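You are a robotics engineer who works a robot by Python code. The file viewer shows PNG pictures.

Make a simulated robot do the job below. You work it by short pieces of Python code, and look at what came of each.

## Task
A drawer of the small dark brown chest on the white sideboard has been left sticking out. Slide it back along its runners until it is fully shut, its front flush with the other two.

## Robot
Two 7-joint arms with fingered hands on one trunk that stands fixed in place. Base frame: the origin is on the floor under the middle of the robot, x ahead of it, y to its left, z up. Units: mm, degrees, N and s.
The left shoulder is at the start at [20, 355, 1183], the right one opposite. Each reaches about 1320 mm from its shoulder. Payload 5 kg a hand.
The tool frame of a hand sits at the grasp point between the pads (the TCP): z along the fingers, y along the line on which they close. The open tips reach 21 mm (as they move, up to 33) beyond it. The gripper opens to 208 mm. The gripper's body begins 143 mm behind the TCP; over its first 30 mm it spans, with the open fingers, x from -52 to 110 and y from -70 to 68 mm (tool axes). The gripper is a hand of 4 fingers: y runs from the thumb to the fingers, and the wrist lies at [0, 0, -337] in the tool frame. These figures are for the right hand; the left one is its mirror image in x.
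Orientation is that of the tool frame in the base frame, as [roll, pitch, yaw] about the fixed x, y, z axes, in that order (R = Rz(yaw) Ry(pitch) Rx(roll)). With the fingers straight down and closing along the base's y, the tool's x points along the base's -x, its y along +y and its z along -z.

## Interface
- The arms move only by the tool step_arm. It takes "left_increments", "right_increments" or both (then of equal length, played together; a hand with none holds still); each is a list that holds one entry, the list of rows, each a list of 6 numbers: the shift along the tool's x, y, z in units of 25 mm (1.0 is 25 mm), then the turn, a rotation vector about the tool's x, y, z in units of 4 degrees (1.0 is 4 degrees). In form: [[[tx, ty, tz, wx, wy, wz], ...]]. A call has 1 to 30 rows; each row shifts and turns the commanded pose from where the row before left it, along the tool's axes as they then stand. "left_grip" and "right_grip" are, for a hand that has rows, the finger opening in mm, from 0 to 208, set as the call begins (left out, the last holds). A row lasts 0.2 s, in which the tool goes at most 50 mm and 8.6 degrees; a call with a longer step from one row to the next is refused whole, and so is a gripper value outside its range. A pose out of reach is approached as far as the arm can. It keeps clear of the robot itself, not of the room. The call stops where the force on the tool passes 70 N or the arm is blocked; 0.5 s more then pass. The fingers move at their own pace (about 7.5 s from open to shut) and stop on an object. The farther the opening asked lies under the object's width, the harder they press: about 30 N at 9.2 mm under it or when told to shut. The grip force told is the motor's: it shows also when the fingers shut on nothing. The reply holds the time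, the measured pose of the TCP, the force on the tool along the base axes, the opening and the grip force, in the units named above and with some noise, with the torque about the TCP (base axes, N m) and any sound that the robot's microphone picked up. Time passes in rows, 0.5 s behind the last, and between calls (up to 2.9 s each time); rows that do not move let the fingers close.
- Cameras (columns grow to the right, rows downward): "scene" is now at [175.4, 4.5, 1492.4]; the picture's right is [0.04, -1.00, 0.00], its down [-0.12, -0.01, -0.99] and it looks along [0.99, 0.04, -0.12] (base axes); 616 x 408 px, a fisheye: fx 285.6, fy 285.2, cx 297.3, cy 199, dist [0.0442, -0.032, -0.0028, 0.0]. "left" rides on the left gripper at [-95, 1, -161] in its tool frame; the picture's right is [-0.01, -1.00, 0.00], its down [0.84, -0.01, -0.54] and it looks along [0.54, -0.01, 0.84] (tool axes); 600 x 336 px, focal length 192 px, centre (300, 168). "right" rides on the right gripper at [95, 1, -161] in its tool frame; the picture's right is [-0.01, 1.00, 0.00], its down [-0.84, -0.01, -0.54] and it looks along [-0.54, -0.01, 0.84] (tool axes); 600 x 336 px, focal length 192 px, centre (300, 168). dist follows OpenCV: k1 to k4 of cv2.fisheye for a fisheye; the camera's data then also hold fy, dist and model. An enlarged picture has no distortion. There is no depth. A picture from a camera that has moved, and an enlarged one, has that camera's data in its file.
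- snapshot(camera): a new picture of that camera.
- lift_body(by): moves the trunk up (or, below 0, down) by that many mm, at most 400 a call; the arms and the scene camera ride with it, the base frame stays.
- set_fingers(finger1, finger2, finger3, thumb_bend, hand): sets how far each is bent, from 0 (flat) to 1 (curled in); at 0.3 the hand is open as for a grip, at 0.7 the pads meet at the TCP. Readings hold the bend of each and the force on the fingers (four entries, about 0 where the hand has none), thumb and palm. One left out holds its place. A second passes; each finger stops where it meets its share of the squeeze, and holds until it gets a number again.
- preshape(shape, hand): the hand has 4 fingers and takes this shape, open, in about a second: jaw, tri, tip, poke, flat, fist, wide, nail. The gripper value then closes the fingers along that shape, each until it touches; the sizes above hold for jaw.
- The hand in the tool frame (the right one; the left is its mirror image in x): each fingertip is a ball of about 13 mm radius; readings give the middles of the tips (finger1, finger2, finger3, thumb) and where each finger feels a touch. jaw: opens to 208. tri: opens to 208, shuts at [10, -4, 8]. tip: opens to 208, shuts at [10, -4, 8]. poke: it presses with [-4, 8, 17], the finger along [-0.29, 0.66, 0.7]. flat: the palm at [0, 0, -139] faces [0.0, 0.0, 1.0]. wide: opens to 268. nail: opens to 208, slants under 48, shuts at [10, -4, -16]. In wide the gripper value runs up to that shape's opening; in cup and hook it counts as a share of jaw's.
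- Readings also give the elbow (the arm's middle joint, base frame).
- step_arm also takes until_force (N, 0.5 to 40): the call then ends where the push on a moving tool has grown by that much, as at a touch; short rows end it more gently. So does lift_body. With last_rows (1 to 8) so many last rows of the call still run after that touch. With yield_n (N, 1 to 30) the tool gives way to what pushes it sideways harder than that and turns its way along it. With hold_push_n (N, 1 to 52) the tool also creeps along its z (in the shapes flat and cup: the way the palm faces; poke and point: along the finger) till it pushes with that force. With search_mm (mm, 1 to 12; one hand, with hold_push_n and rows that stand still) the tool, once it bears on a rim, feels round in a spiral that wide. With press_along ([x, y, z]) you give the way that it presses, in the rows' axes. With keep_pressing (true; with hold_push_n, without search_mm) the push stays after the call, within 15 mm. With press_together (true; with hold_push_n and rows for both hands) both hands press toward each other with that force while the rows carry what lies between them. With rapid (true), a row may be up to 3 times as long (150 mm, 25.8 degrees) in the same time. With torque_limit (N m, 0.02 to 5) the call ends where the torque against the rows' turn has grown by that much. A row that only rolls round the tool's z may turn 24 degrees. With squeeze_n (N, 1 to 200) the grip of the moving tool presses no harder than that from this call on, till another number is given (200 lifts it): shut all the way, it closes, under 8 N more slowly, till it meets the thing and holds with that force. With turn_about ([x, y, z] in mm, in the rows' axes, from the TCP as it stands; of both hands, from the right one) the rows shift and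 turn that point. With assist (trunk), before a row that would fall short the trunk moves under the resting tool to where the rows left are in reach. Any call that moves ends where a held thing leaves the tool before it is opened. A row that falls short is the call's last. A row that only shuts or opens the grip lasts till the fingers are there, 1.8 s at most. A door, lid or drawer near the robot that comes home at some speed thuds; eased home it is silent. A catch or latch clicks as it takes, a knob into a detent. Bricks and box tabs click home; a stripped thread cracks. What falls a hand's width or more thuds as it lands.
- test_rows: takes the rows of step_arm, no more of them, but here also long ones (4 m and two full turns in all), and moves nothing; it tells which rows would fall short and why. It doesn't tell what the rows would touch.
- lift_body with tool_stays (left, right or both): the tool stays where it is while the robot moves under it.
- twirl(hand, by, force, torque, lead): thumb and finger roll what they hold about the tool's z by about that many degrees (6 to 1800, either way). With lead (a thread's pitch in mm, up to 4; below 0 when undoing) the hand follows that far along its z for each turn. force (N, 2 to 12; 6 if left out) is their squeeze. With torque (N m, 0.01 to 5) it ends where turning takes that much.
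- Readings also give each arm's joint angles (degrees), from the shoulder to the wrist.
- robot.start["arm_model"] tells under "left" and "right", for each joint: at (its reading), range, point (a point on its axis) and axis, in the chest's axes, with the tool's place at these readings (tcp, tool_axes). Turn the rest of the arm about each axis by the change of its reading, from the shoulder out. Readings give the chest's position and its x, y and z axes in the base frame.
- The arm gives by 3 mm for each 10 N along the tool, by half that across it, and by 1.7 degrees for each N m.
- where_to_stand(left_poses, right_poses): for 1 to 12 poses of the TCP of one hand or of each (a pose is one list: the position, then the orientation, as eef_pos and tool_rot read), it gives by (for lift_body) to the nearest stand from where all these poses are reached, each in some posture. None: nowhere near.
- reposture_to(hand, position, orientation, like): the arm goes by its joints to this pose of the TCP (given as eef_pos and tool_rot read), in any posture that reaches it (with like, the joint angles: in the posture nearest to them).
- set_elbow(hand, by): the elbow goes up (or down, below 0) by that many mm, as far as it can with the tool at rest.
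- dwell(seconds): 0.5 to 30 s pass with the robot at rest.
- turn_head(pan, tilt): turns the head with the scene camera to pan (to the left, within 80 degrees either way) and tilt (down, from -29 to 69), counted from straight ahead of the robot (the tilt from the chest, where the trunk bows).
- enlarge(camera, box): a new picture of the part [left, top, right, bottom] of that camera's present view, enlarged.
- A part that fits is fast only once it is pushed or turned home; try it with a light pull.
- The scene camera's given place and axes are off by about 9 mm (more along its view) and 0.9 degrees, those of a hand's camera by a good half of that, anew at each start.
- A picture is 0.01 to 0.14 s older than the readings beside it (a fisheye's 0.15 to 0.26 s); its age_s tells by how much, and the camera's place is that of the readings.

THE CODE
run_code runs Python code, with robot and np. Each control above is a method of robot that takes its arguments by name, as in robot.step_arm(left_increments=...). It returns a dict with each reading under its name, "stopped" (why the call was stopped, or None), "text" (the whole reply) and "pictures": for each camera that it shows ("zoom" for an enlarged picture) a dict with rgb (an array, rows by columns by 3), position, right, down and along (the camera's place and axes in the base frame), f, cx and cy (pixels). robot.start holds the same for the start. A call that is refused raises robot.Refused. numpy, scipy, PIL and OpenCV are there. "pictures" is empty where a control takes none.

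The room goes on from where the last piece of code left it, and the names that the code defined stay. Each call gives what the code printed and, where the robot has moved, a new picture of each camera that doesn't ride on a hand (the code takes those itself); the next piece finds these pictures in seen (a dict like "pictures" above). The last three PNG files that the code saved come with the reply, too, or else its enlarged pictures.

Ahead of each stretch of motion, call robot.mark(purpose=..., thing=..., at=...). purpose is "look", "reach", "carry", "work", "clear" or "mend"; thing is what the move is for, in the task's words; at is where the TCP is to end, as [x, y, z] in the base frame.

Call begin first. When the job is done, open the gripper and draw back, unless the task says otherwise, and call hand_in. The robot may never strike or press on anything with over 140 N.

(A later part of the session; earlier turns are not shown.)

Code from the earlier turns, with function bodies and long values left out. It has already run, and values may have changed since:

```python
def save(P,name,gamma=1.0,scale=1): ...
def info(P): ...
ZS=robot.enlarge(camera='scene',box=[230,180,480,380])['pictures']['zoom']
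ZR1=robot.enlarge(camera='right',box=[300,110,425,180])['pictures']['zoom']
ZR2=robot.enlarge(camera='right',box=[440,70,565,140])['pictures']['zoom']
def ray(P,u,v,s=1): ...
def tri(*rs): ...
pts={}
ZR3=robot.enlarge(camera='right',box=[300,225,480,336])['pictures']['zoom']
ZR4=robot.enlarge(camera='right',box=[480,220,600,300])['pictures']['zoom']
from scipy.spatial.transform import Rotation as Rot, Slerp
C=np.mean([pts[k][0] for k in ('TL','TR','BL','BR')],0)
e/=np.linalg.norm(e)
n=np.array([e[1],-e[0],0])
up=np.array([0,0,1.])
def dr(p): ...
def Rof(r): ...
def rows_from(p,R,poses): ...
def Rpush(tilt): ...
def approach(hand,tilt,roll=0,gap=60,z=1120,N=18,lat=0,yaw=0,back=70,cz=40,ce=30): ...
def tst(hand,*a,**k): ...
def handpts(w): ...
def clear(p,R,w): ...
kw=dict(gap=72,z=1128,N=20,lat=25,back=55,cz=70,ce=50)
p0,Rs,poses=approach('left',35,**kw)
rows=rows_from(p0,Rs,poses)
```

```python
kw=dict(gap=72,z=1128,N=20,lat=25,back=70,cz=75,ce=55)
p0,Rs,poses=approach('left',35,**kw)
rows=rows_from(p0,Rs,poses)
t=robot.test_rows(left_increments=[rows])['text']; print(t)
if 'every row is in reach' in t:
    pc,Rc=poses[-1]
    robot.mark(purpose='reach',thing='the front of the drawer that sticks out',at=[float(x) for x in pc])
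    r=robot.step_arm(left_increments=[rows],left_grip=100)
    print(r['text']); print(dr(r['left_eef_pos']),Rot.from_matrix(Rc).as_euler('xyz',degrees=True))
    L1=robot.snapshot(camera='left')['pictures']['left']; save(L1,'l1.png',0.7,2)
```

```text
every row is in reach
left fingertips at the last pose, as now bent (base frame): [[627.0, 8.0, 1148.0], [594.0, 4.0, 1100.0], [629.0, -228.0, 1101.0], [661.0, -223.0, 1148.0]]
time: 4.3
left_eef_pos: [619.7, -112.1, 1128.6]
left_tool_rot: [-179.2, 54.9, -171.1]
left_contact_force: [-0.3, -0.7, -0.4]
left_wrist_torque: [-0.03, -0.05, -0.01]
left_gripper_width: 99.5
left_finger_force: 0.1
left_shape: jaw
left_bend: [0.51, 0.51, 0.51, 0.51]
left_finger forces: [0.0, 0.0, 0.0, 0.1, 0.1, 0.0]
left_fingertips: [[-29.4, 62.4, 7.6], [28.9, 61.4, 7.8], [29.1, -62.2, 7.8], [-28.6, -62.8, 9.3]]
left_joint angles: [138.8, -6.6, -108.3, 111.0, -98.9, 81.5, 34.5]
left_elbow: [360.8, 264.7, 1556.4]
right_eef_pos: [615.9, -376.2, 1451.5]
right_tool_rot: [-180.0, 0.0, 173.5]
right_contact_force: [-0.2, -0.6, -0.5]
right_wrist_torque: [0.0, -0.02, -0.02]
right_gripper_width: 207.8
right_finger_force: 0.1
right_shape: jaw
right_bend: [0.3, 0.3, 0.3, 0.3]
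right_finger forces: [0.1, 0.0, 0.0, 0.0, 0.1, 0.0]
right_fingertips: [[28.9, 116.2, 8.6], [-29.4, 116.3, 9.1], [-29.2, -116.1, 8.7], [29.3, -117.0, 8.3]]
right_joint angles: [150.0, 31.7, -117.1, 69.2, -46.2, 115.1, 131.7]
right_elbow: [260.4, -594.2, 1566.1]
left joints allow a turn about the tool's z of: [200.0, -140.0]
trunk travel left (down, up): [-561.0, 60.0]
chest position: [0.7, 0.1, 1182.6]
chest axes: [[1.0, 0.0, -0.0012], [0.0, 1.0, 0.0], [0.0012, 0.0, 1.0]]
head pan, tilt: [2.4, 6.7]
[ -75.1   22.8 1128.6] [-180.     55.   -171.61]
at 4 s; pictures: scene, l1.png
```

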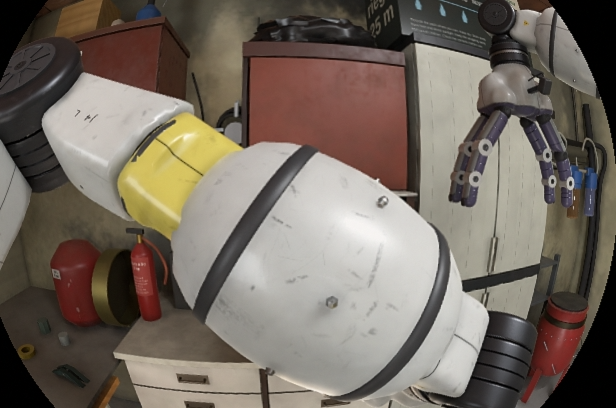

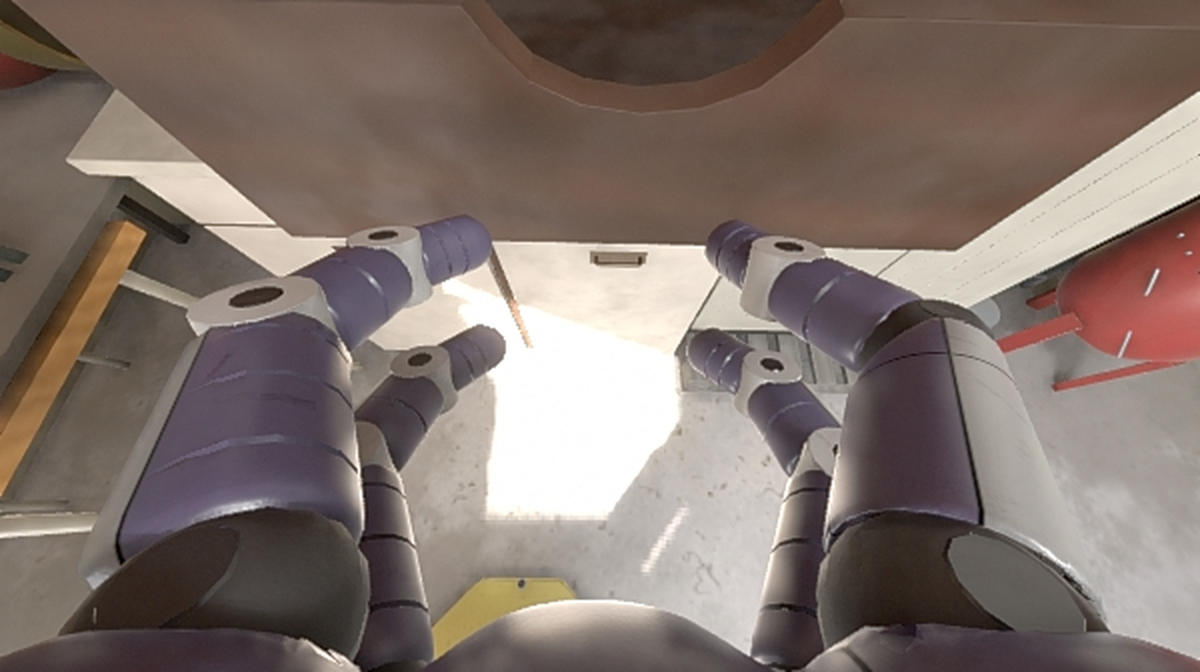

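```python
print(dr(tri(ray(ZS,159,890,2),ray(ZR2,414,140,2),ray(L1,292,236,2))[0]),dr(tri(ray(ZS,977,823,2),ray(ZR1,168,187,2),ray(L1,956,250,2))[0]))
def line(steps):
    return [[*(float(x) for x in Rc.T@(n*d)/25),0.,0.,0.] for d in steps]
pend=pc+n*(72+263.5)
robot.mark(purpose='work',thing='the drawer: slide it shut along its runners',at=[float(x) for x in pend])
r=robot.step_arm(left_increments=[line([5]*12)],until_force=25)
print(r['text']); print(dr(r['left_eef_pos']),r['stopped'])
L2=robot.snapshot(camera='left')['pictures']['left']; save(L2,'l2.png',0.7,2)
R2=robot.snapshot(camera='right')['pictures']['right']; save(R2,'r2.png',0.7,2)
```

```text
[  -0.1  219.5 1085.5] [   1.7 -220.6 1084.1]
time: 7.1
left_eef_pos: [679.7, -103.4, 1129.1]
left_tool_rot: [-179.6, 54.9, -170.9]
left_contact_force: [-4.8, -1.4, -1.4]
left_wrist_torque: [-0.02, -0.01, 0.2]
left_gripper_width: 99.4
left_finger_force: 0.0
left_shape: jaw
left_bend: [0.51, 0.51, 0.51, 0.51]
left_finger forces: [3.8, 0.1, 0.1, 0.1, 0.4, 0.0]
left_fingertips: [[-29.4, 61.2, 9.7], [28.9, 61.4, 7.8], [29.1, -62.2, 7.8], [-28.6, -62.8, 9.3]]
left_touch: [[-36.7, 62.6, 24.0], -, -, [-37.2, -69.5, 21.9]]
left_joint angles: [136.6, -5.2, -111.8, 106.6, -101.2, 78.7, 29.9]
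left_elbow: [376.4, 274.4, 1538.8]
right_eef_pos: [615.8, -376.2, 1451.5]
right_tool_rot: [-180.0, 0.0, 173.5]
right_contact_force: [0.1, 0.4, 0.3]
right_wrist_torque: [-0.01, 0.04, 0.02]
right_gripper_width: 207.8
right_finger_force: 0.1
right_shape: jaw
right_bend: [0.3, 0.3, 0.3, 0.3]
right_finger forces: [0.1, 0.0, 0.0, 0.0, 0.1, 0.1]
right_fingertips: [[28.9, 116.2, 8.6], [-29.4, 116.3, 9.1], [-29.2, -116.1, 8.7], [29.3, -117.0, 8.3]]
right_joint angles: [150.0, 31.7, -117.1, 69.2, -46.3, 115.2, 131.7]
right_elbow: [260.4, -594.2, 1566.1]
left joints allow a turn about the tool's z of: [200.0, -160.0]
trunk travel left (down, up): [-561.0, 60.0]
chest position: [0.6, 0.1, 1182.4]
chest axes: [[1.0, 0.0, -0.0011], [0.0, 1.0, 0.0], [0.0011, 0.0, 1.0]]
head pan, tilt: [2.4, 6.7]
[ -14.5   22.6 1129.1] None
at 7 s; pictures: scene, l2.png, r2.png
```

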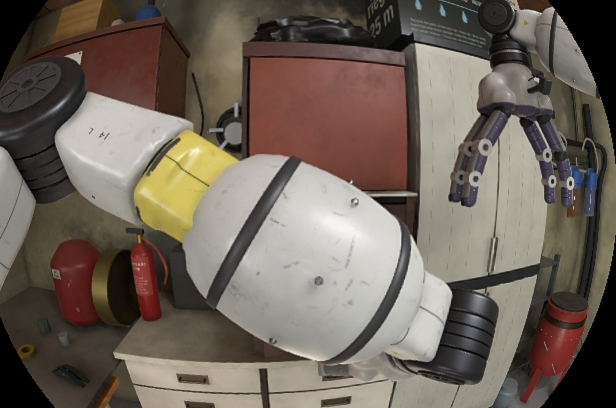

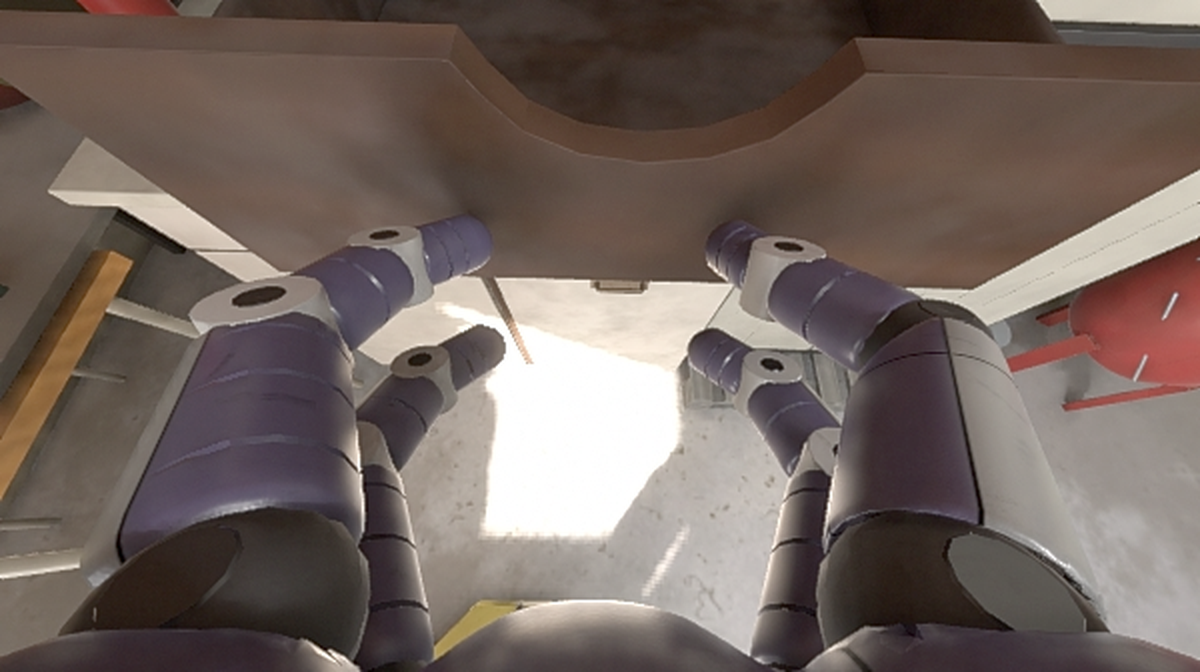

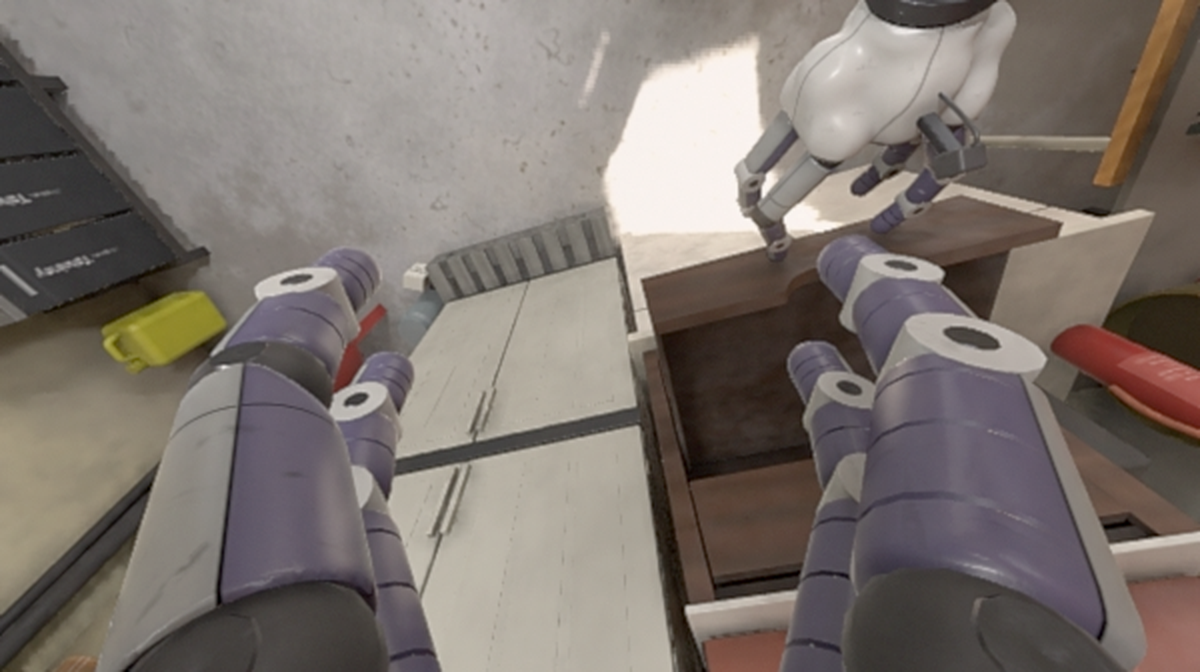

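```python
steps=[6,10]+[13]*16+[11,9,7]
print(sum(steps))
t=robot.test_rows(left_increments=[line(steps+[30])])['text']; print(t)
if 'every row is in reach' in t:
    r=robot.step_arm(left_increments=[line(steps)])
    print(r['text']); print(dr(r['left_eef_pos']),r['stopped'])
    L3=robot.snapshot(camera='left')['pictures']['left']; save(L3,'l3.png',0.7,2)
    R3=robot.enlarge(camera='right',box=[300,150,480,320])['pictures']['zoom']; save(R3,'r3.png',0.6,2)
```

```text
251
every row is in reach
left fingertips at the last pose, as now bent (base frame): [[974.0, 4.0, 1149.0], [940.0, -1.0, 1102.0], [958.0, -124.0, 1102.0], [992.0, -120.0, 1149.0]]
time: 11.7
left_eef_pos: [928.0, -66.2, 1129.4]
left_tool_rot: [-179.6, 54.9, -171.2]
left_contact_force: [-2.3, -1.6, -0.8]
left_wrist_torque: [-0.06, -0.05, 0.15]
left_gripper_width: 100.2
left_finger_force: 0.1
left_shape: jaw
left_bend: [0.51, 0.51, 0.51, 0.5]
left_finger forces: [2.7, 0.0, 0.1, 0.0, 0.1, 0.0]
left_fingertips: [[-29.6, 62.6, 8.0], [28.9, 61.4, 7.8], [29.1, -62.2, 7.8], [-30.3, -63.3, 7.8]]
left_touch: [[-38.1, 64.1, 22.2], -, -, -]
left_joint angles: [125.3, -3.3, -120.6, 80.3, -106.3, 66.0, 8.5]
left_elbow: [444.8, 295.4, 1461.7]
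right_eef_pos: [615.8, -376.4, 1451.5]
right_tool_rot: [-180.0, 0.0, 173.5]
right_contact_force: [-0.3, -0.4, 0.5]
right_wrist_torque: [0.03, -0.04, -0.01]
right_gripper_width: 207.8
right_finger_force: 0.1
right_shape: jaw
right_bend: [0.3, 0.3, 0.3, 0.3]
right_finger forces: [0.0, 0.0, 0.0, 0.0, 0.0, 0.0]
right_fingertips: [[28.9, 116.2, 8.6], [-29.4, 116.3, 9.1], [-29.2, -116.1, 8.7], [29.3, -117.0, 8.3]]
right_joint angles: [149.9, 31.7, -117.1, 69.2, -46.3, 115.1, 131.7]
right_elbow: [260.4, -594.2, 1566.1]
left joints allow a turn about the tool's z of: [180.0, -190.0]
trunk travel left (down, up): [-561.0, 60.0]
chest position: [0.6, 0.0, 1182.6]
chest axes: [[1.0, 0.0, -0.0011], [0.0, 1.0, 0.0001], [0.0011, -0.0001, 1.0]]
head pan, tilt: [2.4, 6.7]
[ 236.6   23.2 1129.4] None
at 12 s; pictures: scene, l3.png, r3.png
```

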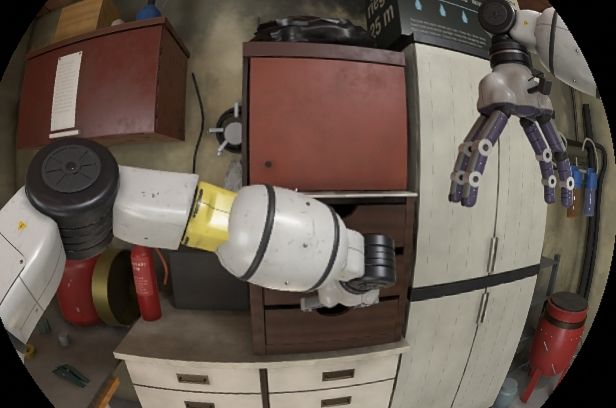

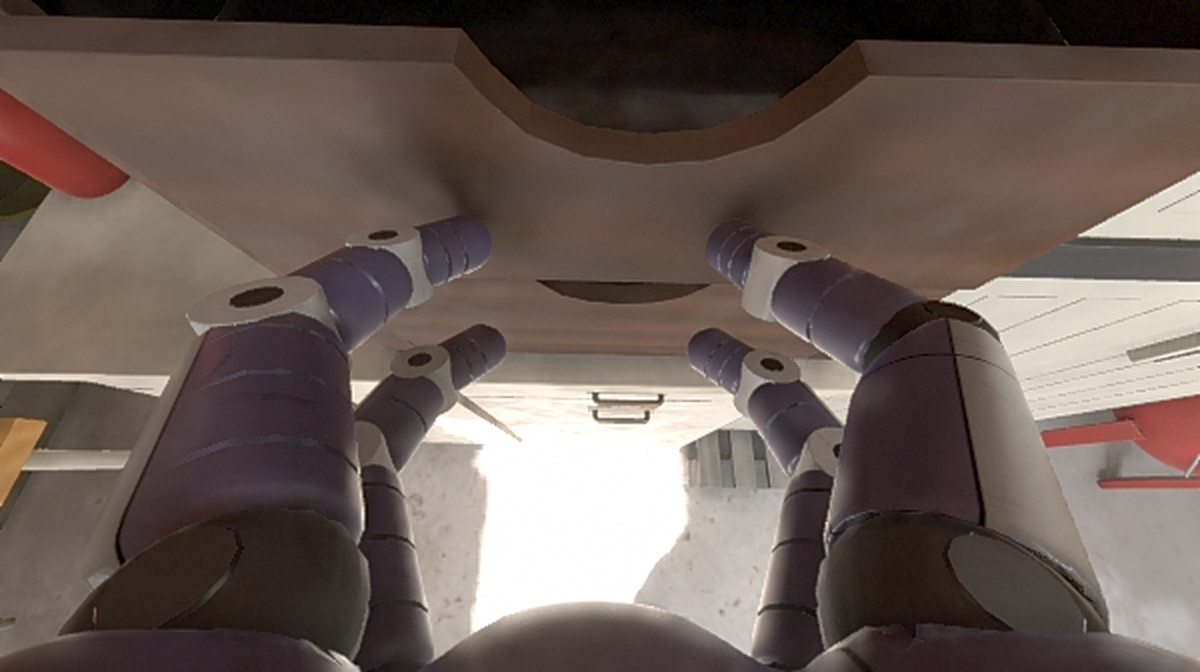

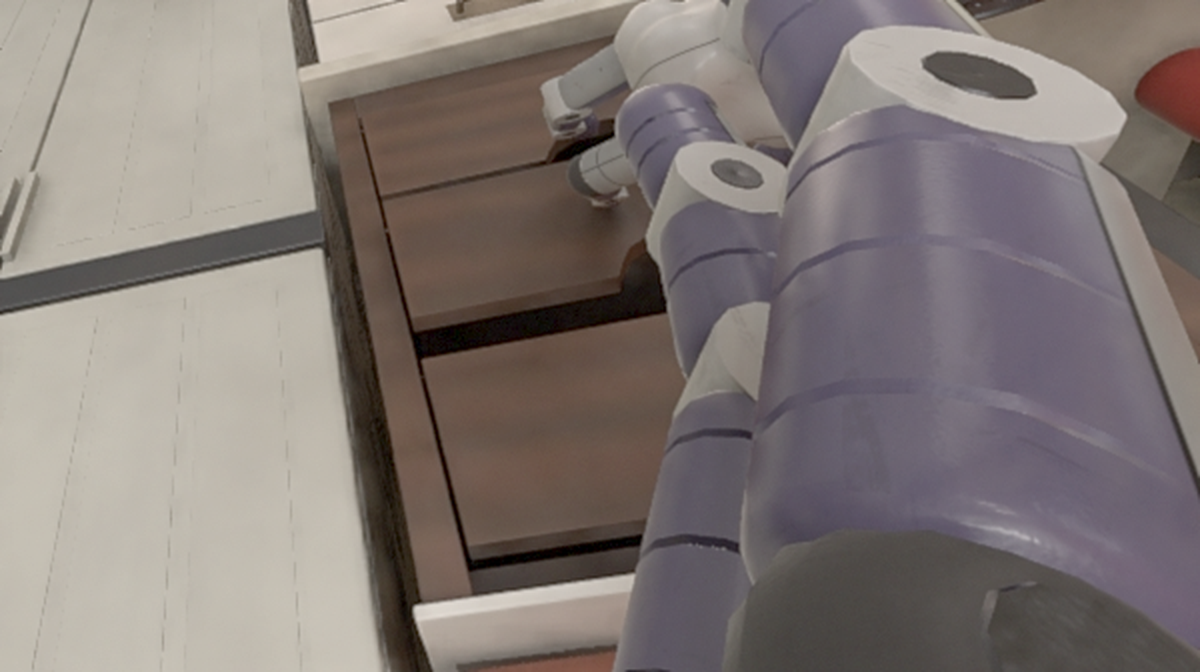

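```python
r=robot.step_arm(left_increments=[line([4,4,3,3]+[2]*11)],until_force=14)
print(r['text']); print(dr(r['left_eef_pos']),r['stopped'])
L4=robot.snapshot(camera='left')['pictures']['left']; save(L4,'l4.png',0.7,2)
R4=robot.enlarge(camera='right',box=[310,170,420,300])['pictures']['zoom']; save(R4,'r4.png',0.6,2)
S4=robot.enlarge(camera='scene',box=[240,185,425,365])['pictures']['zoom']; save(S4,'s4.png',0.6,2)
```

```text
time: 14.2
left_eef_pos: [944.5, -63.7, 1130.8]
left_tool_rot: [-178.7, 55.2, -170.3]
left_contact_force: [-4.9, 0.1, 0.7]
left_wrist_torque: [-0.08, -0.13, 0.07]
left_gripper_width: 100.7
left_finger_force: 0.0
left_shape: jaw
left_bend: [0.5, 0.51, 0.51, 0.51]
left_finger forces: [2.7, 0.0, 0.1, 0.0, 2.0, 0.0]
left_fingertips: [[-29.4, 63.8, 9.0], [28.9, 61.4, 7.8], [29.1, -62.2, 7.8], [-29.2, -63.1, 9.4]]
left_touch: [[-37.2, 65.0, 24.2], -, -, [-37.8, -69.7, 22.3]]
left_joint angles: [124.3, -3.3, -120.8, 78.3, -106.9, 65.1, 7.7]
left_elbow: [451.1, 292.4, 1452.0]
right_eef_pos: [615.9, -375.9, 1451.6]
right_tool_rot: [-180.0, 0.0, 173.5]
right_contact_force: [0.4, 0.3, -0.4]
right_wrist_torque: [-0.01, -0.01, 0.05]
right_gripper_width: 207.8
right_finger_force: 0.0
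right_shape: jaw
right_bend: [0.3, 0.3, 0.3, 0.3]
right_finger forces: [0.0, 0.1, 0.0, 0.0, 0.0, 0.1]
right_fingertips: [[28.9, 116.2, 8.6], [-29.4, 116.3, 9.1], [-29.2, -116.1, 8.7], [29.3, -117.0, 8.3]]
right_joint angles: [149.9, 31.7, -117.1, 69.2, -46.3, 115.2, 131.7]
right_elbow: [264.8, -595.7, 1566.4]
left joints allow a turn about the tool's z of: [180.0, -200.0]
trunk travel left (down, up): [-561.0, 60.0]
chest position: [0.5, 0.1, 1182.6]
chest axes: [[1.0, 0.0001, -0.001], [-0.0001, 1.0, 0.0], [0.001, 0.0, 1.0]]
head pan, tilt: [2.4, 6.7]
stopped in row 10 (left hand): the force on the tool changed by as much as was asked; the commanded pose now lies on the row's line, as far along as the tool got
[ 253.3   23.3 1130.8] stopped in row 10 (left hand): the force on the tool changed by as much as was asked; the commanded pose now lies on the row's line, as far along as the tool got
at 14 s; pictures: scene, l4.png, r4.png, s4.png
```

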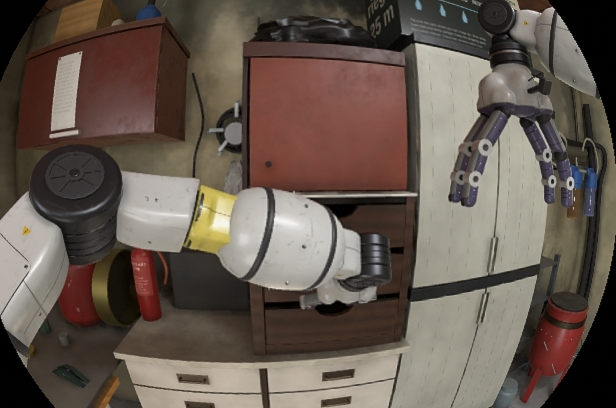

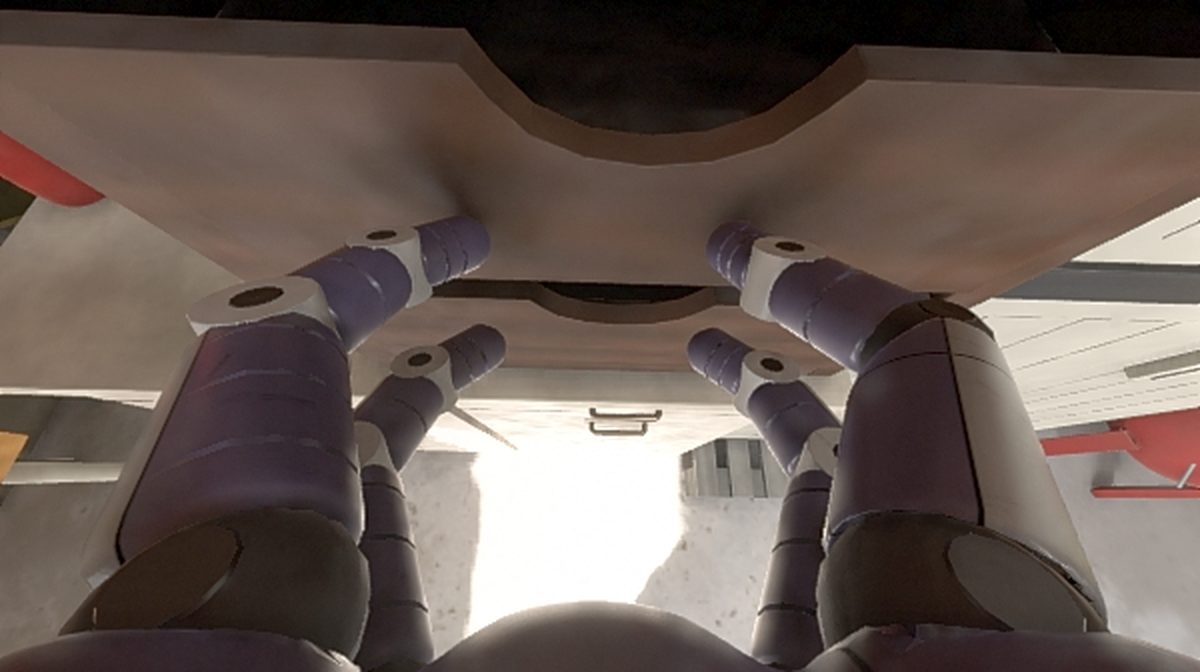

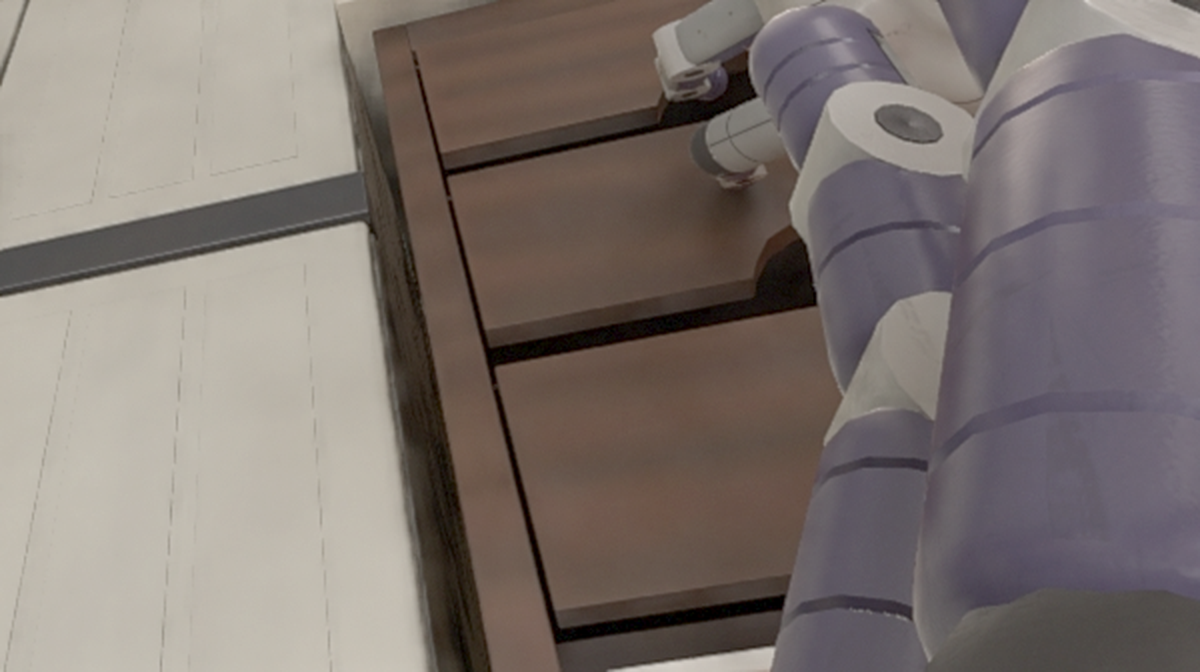

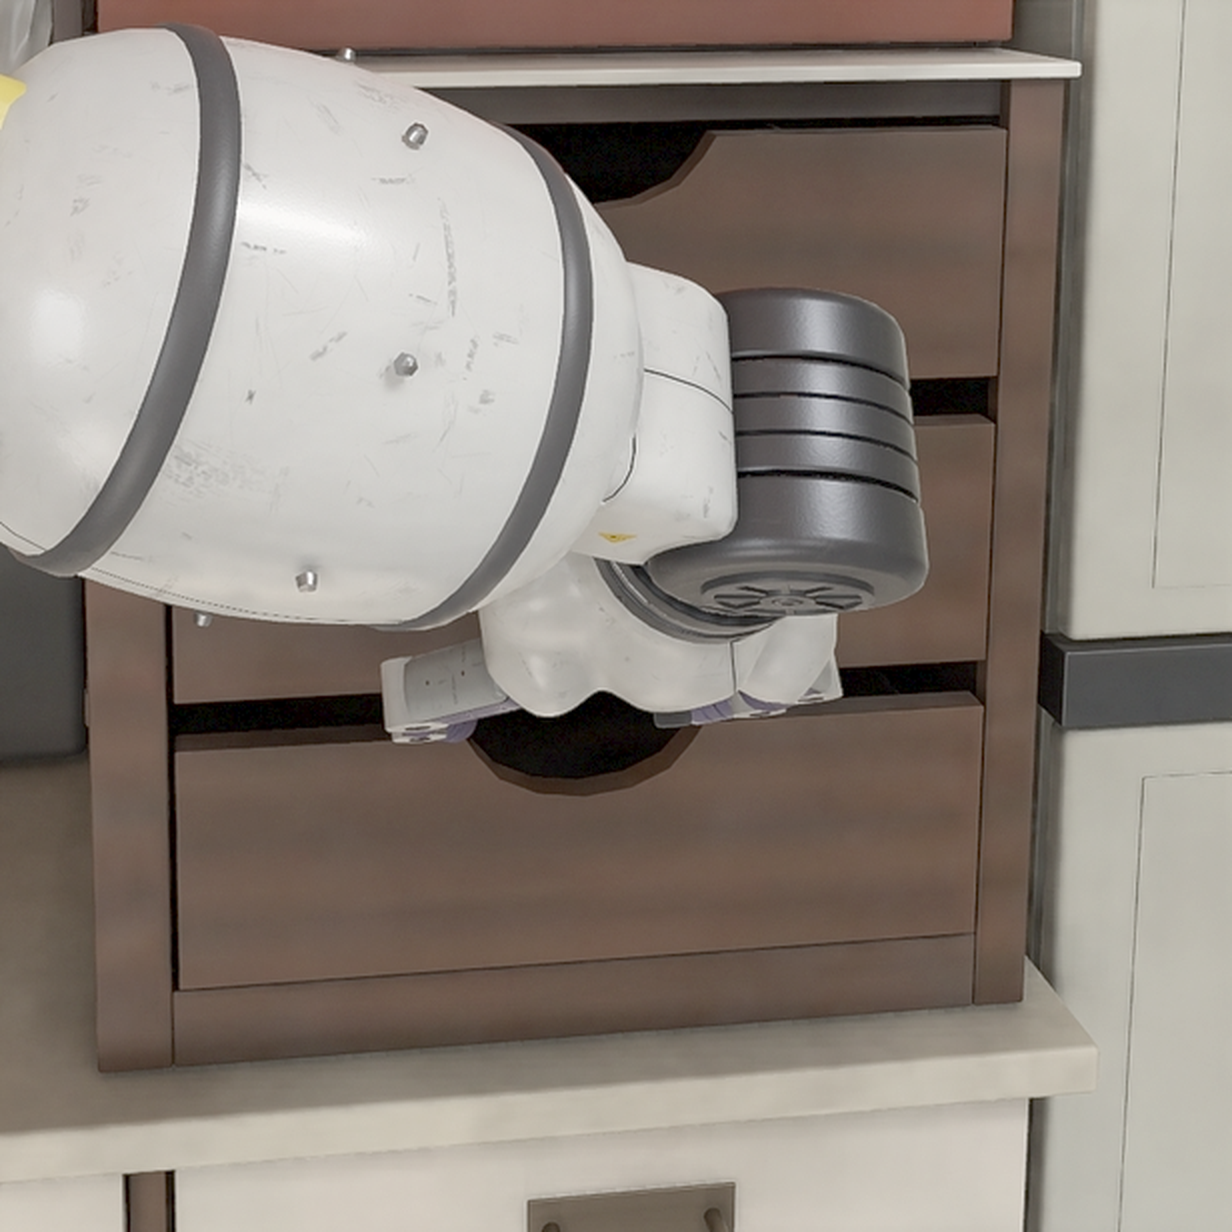

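```python
cs={'upTR':((1007,128),(555,612)),'upBR':((998,375),(496,366)),'midTR':((995,423),(487,331)),'midBR':((986,659),(448,176)),'lowTR':((984,705),(442,153))}
for k,(a,b) in cs.items():
    p,er=tri(ray(S4,*a,2),ray(R4,*b,2)); print(k,dr(p),er)
S5=robot.enlarge(camera='scene',box=[365,238,420,308])['pictures']['zoom']; save(S5,'s5.png',0.55,2)
R5=robot.enlarge(camera='right',box=[320,190,375,250])['pictures']['zoom']; save(R5,'r5.png',0.55,2)
```

```text
upTR [ 298.8 -216.6 1378.9] [2.3, 2.3]
upBR [ 299.  -217.9 1245.7] [2.3, 2.3]
midTR [ 301.8 -218.7 1218.5] [2.7, 2.7]
midBR [ 302.4 -220.7 1084.2] [1.8, 1.8]
lowTR [ 304.5 -221.5 1056.9] [2.2, 2.2]
at 14 s; pictures: s5.png, r5.png
```

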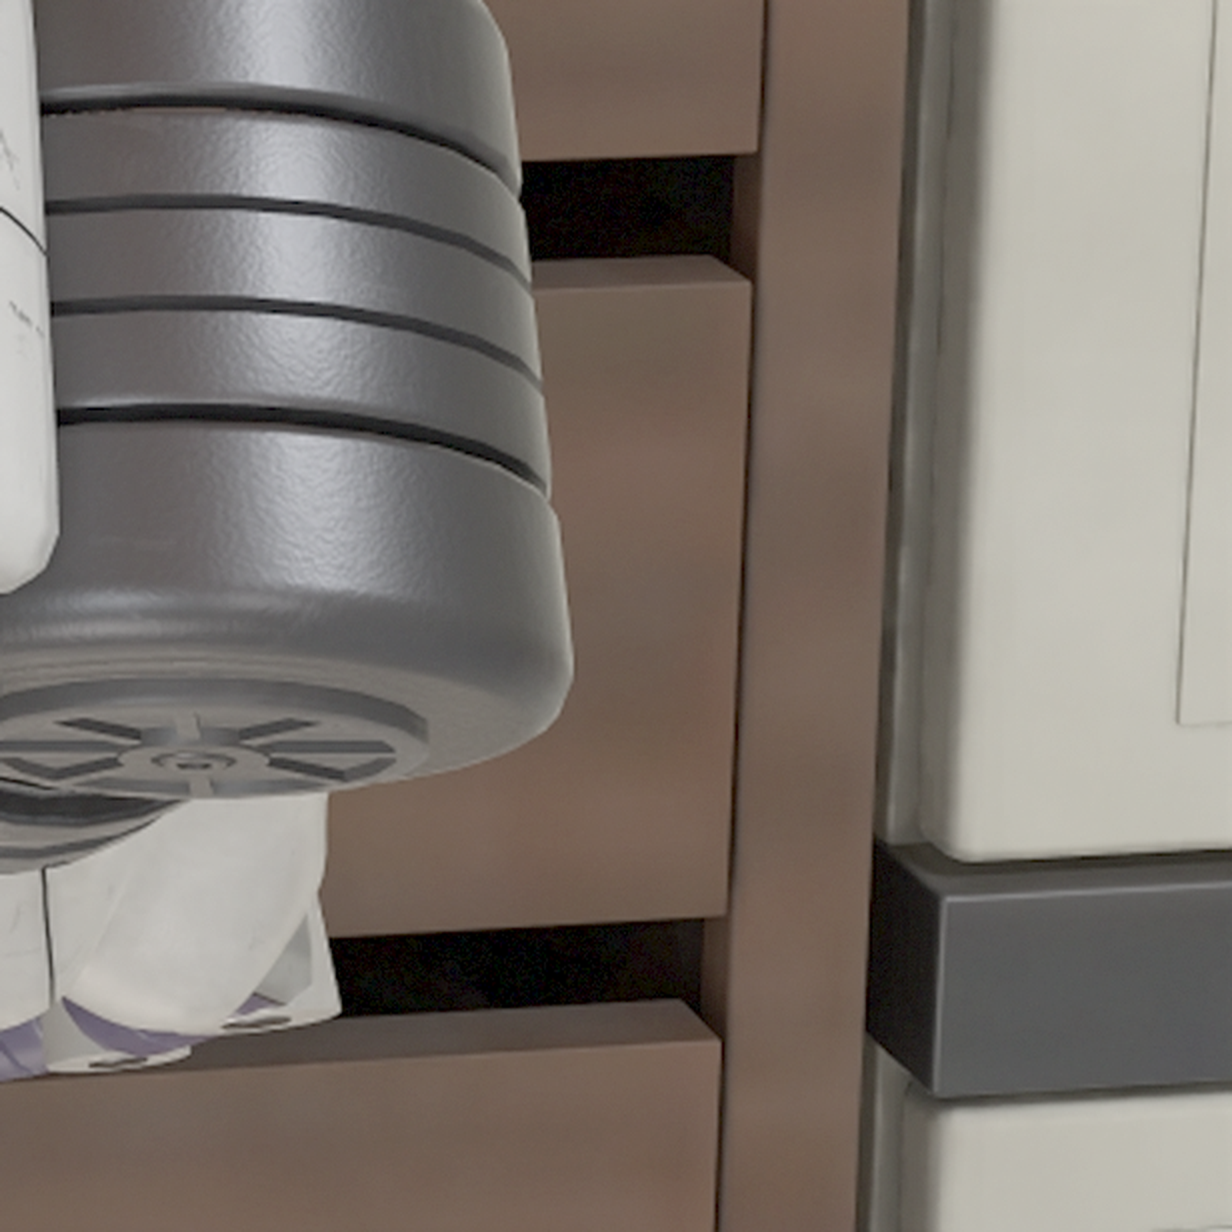

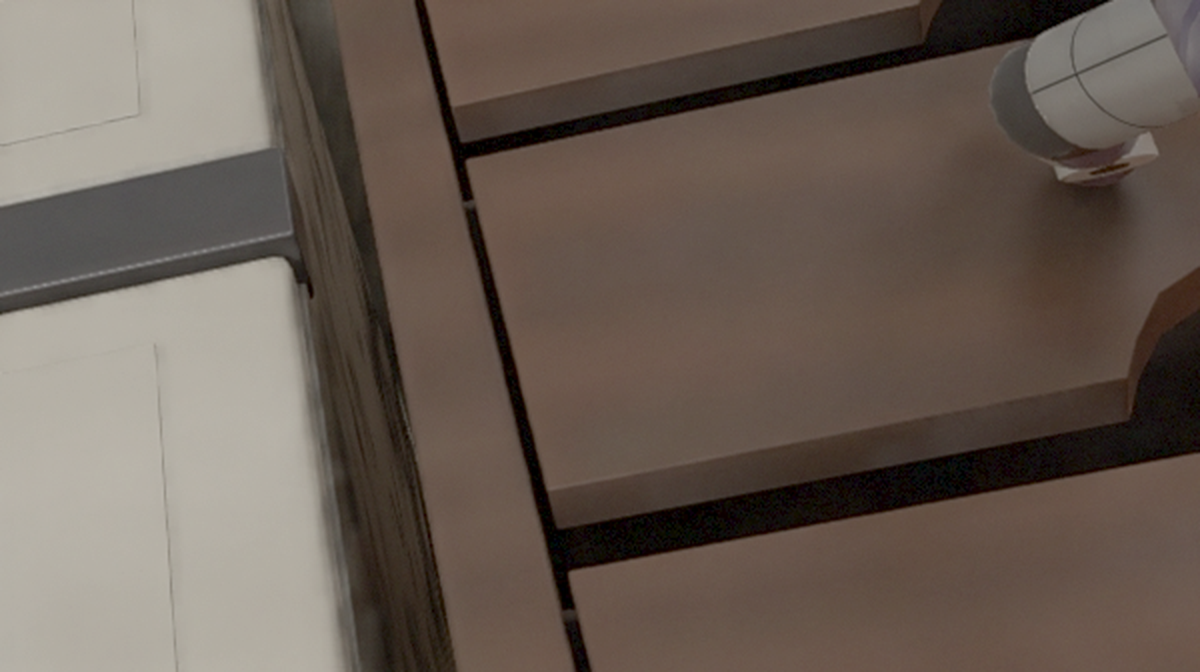

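```python
N=14
s=(1-np.cos(np.pi*np.arange(N+1)/N))/2
steps=-170*np.diff(s)
pnow=np.array(r['left_eef_pos'])
robot.mark(purpose='clear',thing='the shut drawer',at=[float(x) for x in pnow-n*170])
r=robot.step_arm(left_increments=[line(steps)],left_grip=208)
print(r['text']); print(dr(r['left_eef_pos']),r['stopped'])
L6=robot.snapshot(camera='left')['pictures']['left']; save(L6,'l6.png',0.7,2)
q=robot.enlarge(camera='right',box=[310,170,420,300]); R6=q['pictures']['zoom']; save(R6,'r6.png',0.6,2)
print(q.get('left_gripper_width'))
```

```text
time: 17.4
left_eef_pos: [778.9, -87.6, 1130.4]
left_tool_rot: [-179.7, 54.9, -171.2]
left_contact_force: [0.5, -0.8, -1.0]
left_wrist_torque: [0.03, 0.01, 0.0]
left_gripper_width: 207.0
left_finger_force: 0.1
left_shape: jaw
left_bend: [0.3, 0.3, 0.3, 0.3]
left_finger forces: [0.0, 0.0, 0.0, 0.0, 0.0, 0.0]
left_fingertips: [[-29.0, 117.8, 8.8], [28.4, 117.0, 8.5], [29.2, -116.9, 7.5], [-28.6, -116.9, 7.3]]
left_joint angles: [132.5, -3.4, -116.2, 98.1, -104.7, 73.8, 22.1]
left_elbow: [407.1, 292.2, 1511.9]
right_eef_pos: [616.2, -376.1, 1451.3]
right_tool_rot: [-180.0, 0.0, 173.5]
right_contact_force: [-0.3, -0.1, 0.0]
right_wrist_torque: [-0.02, 0.02, 0.03]
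right_gripper_width: 207.8
right_finger_force: 0.1
right_shape: jaw
right_bend: [0.3, 0.3, 0.3, 0.3]
right_finger forces: [0.0, 0.0, 0.1, 0.0, 0.1, 0.1]
right_fingertips: [[28.9, 116.2, 8.6], [-29.4, 116.3, 9.1], [-29.2, -116.1, 8.7], [29.3, -117.0, 8.3]]
right_joint angles: [149.9, 31.7, -117.1, 69.3, -46.3, 115.1, 131.7]
right_elbow: [259.8, -594.8, 1563.8]
left joints allow a turn about the tool's z of: [190.0, -180.0]
trunk travel left (down, up): [-561.0, 60.0]
chest position: [0.8, 0.1, 1182.7]
chest axes: [[1.0, 0.0001, -0.0013], [-0.0001, 1.0, 0.0], [0.0013, 0.0, 1.0]]
head pan, tilt: [2.4, 6.7]
[  86.    23.8 1130.4] None
None
at 17 s; pictures: scene, l6.png, r6.png
```

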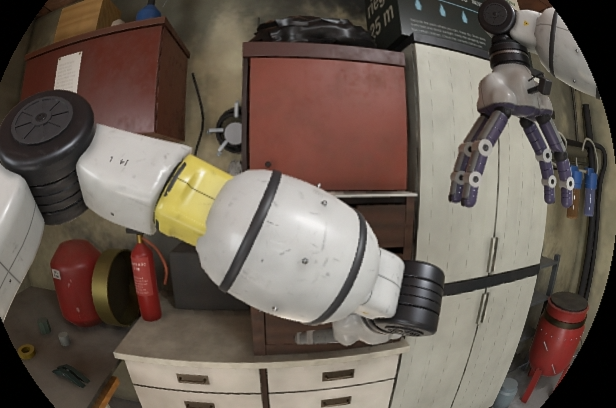

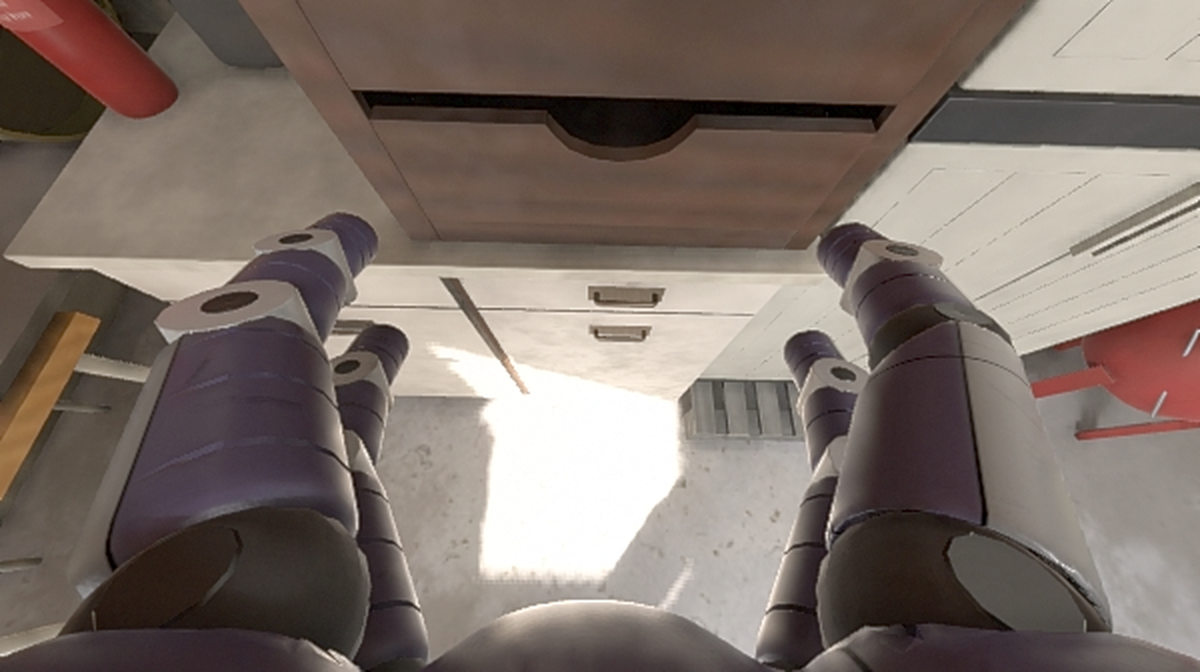

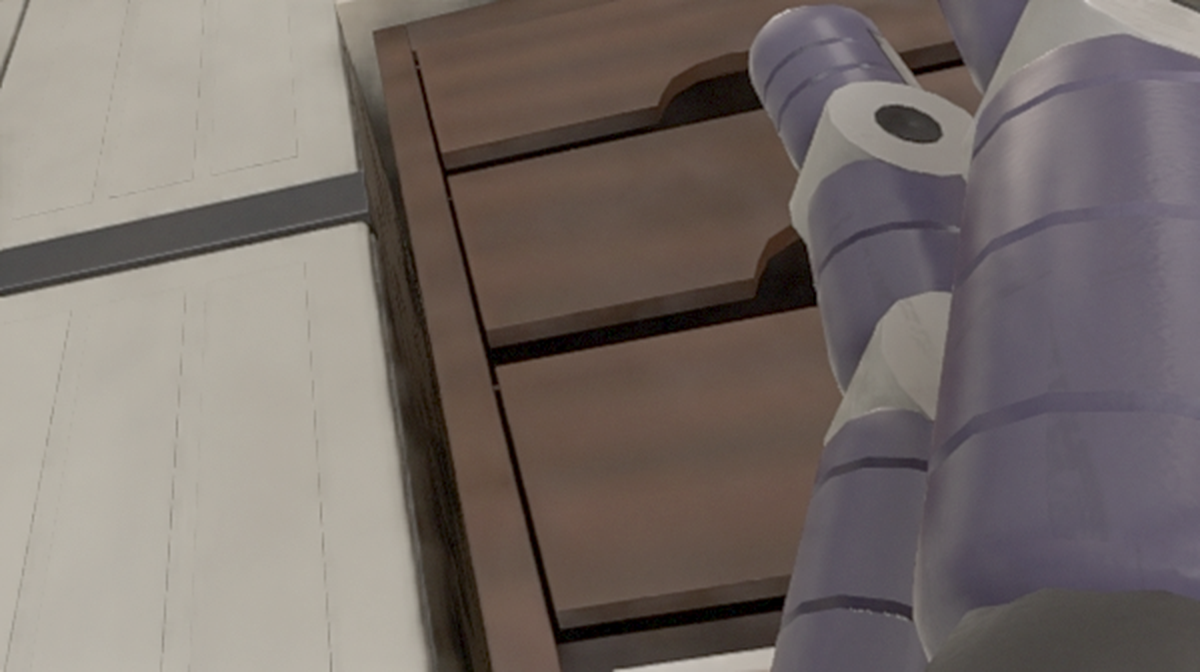

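Request:
hand_in()

```text
Handed in.
```

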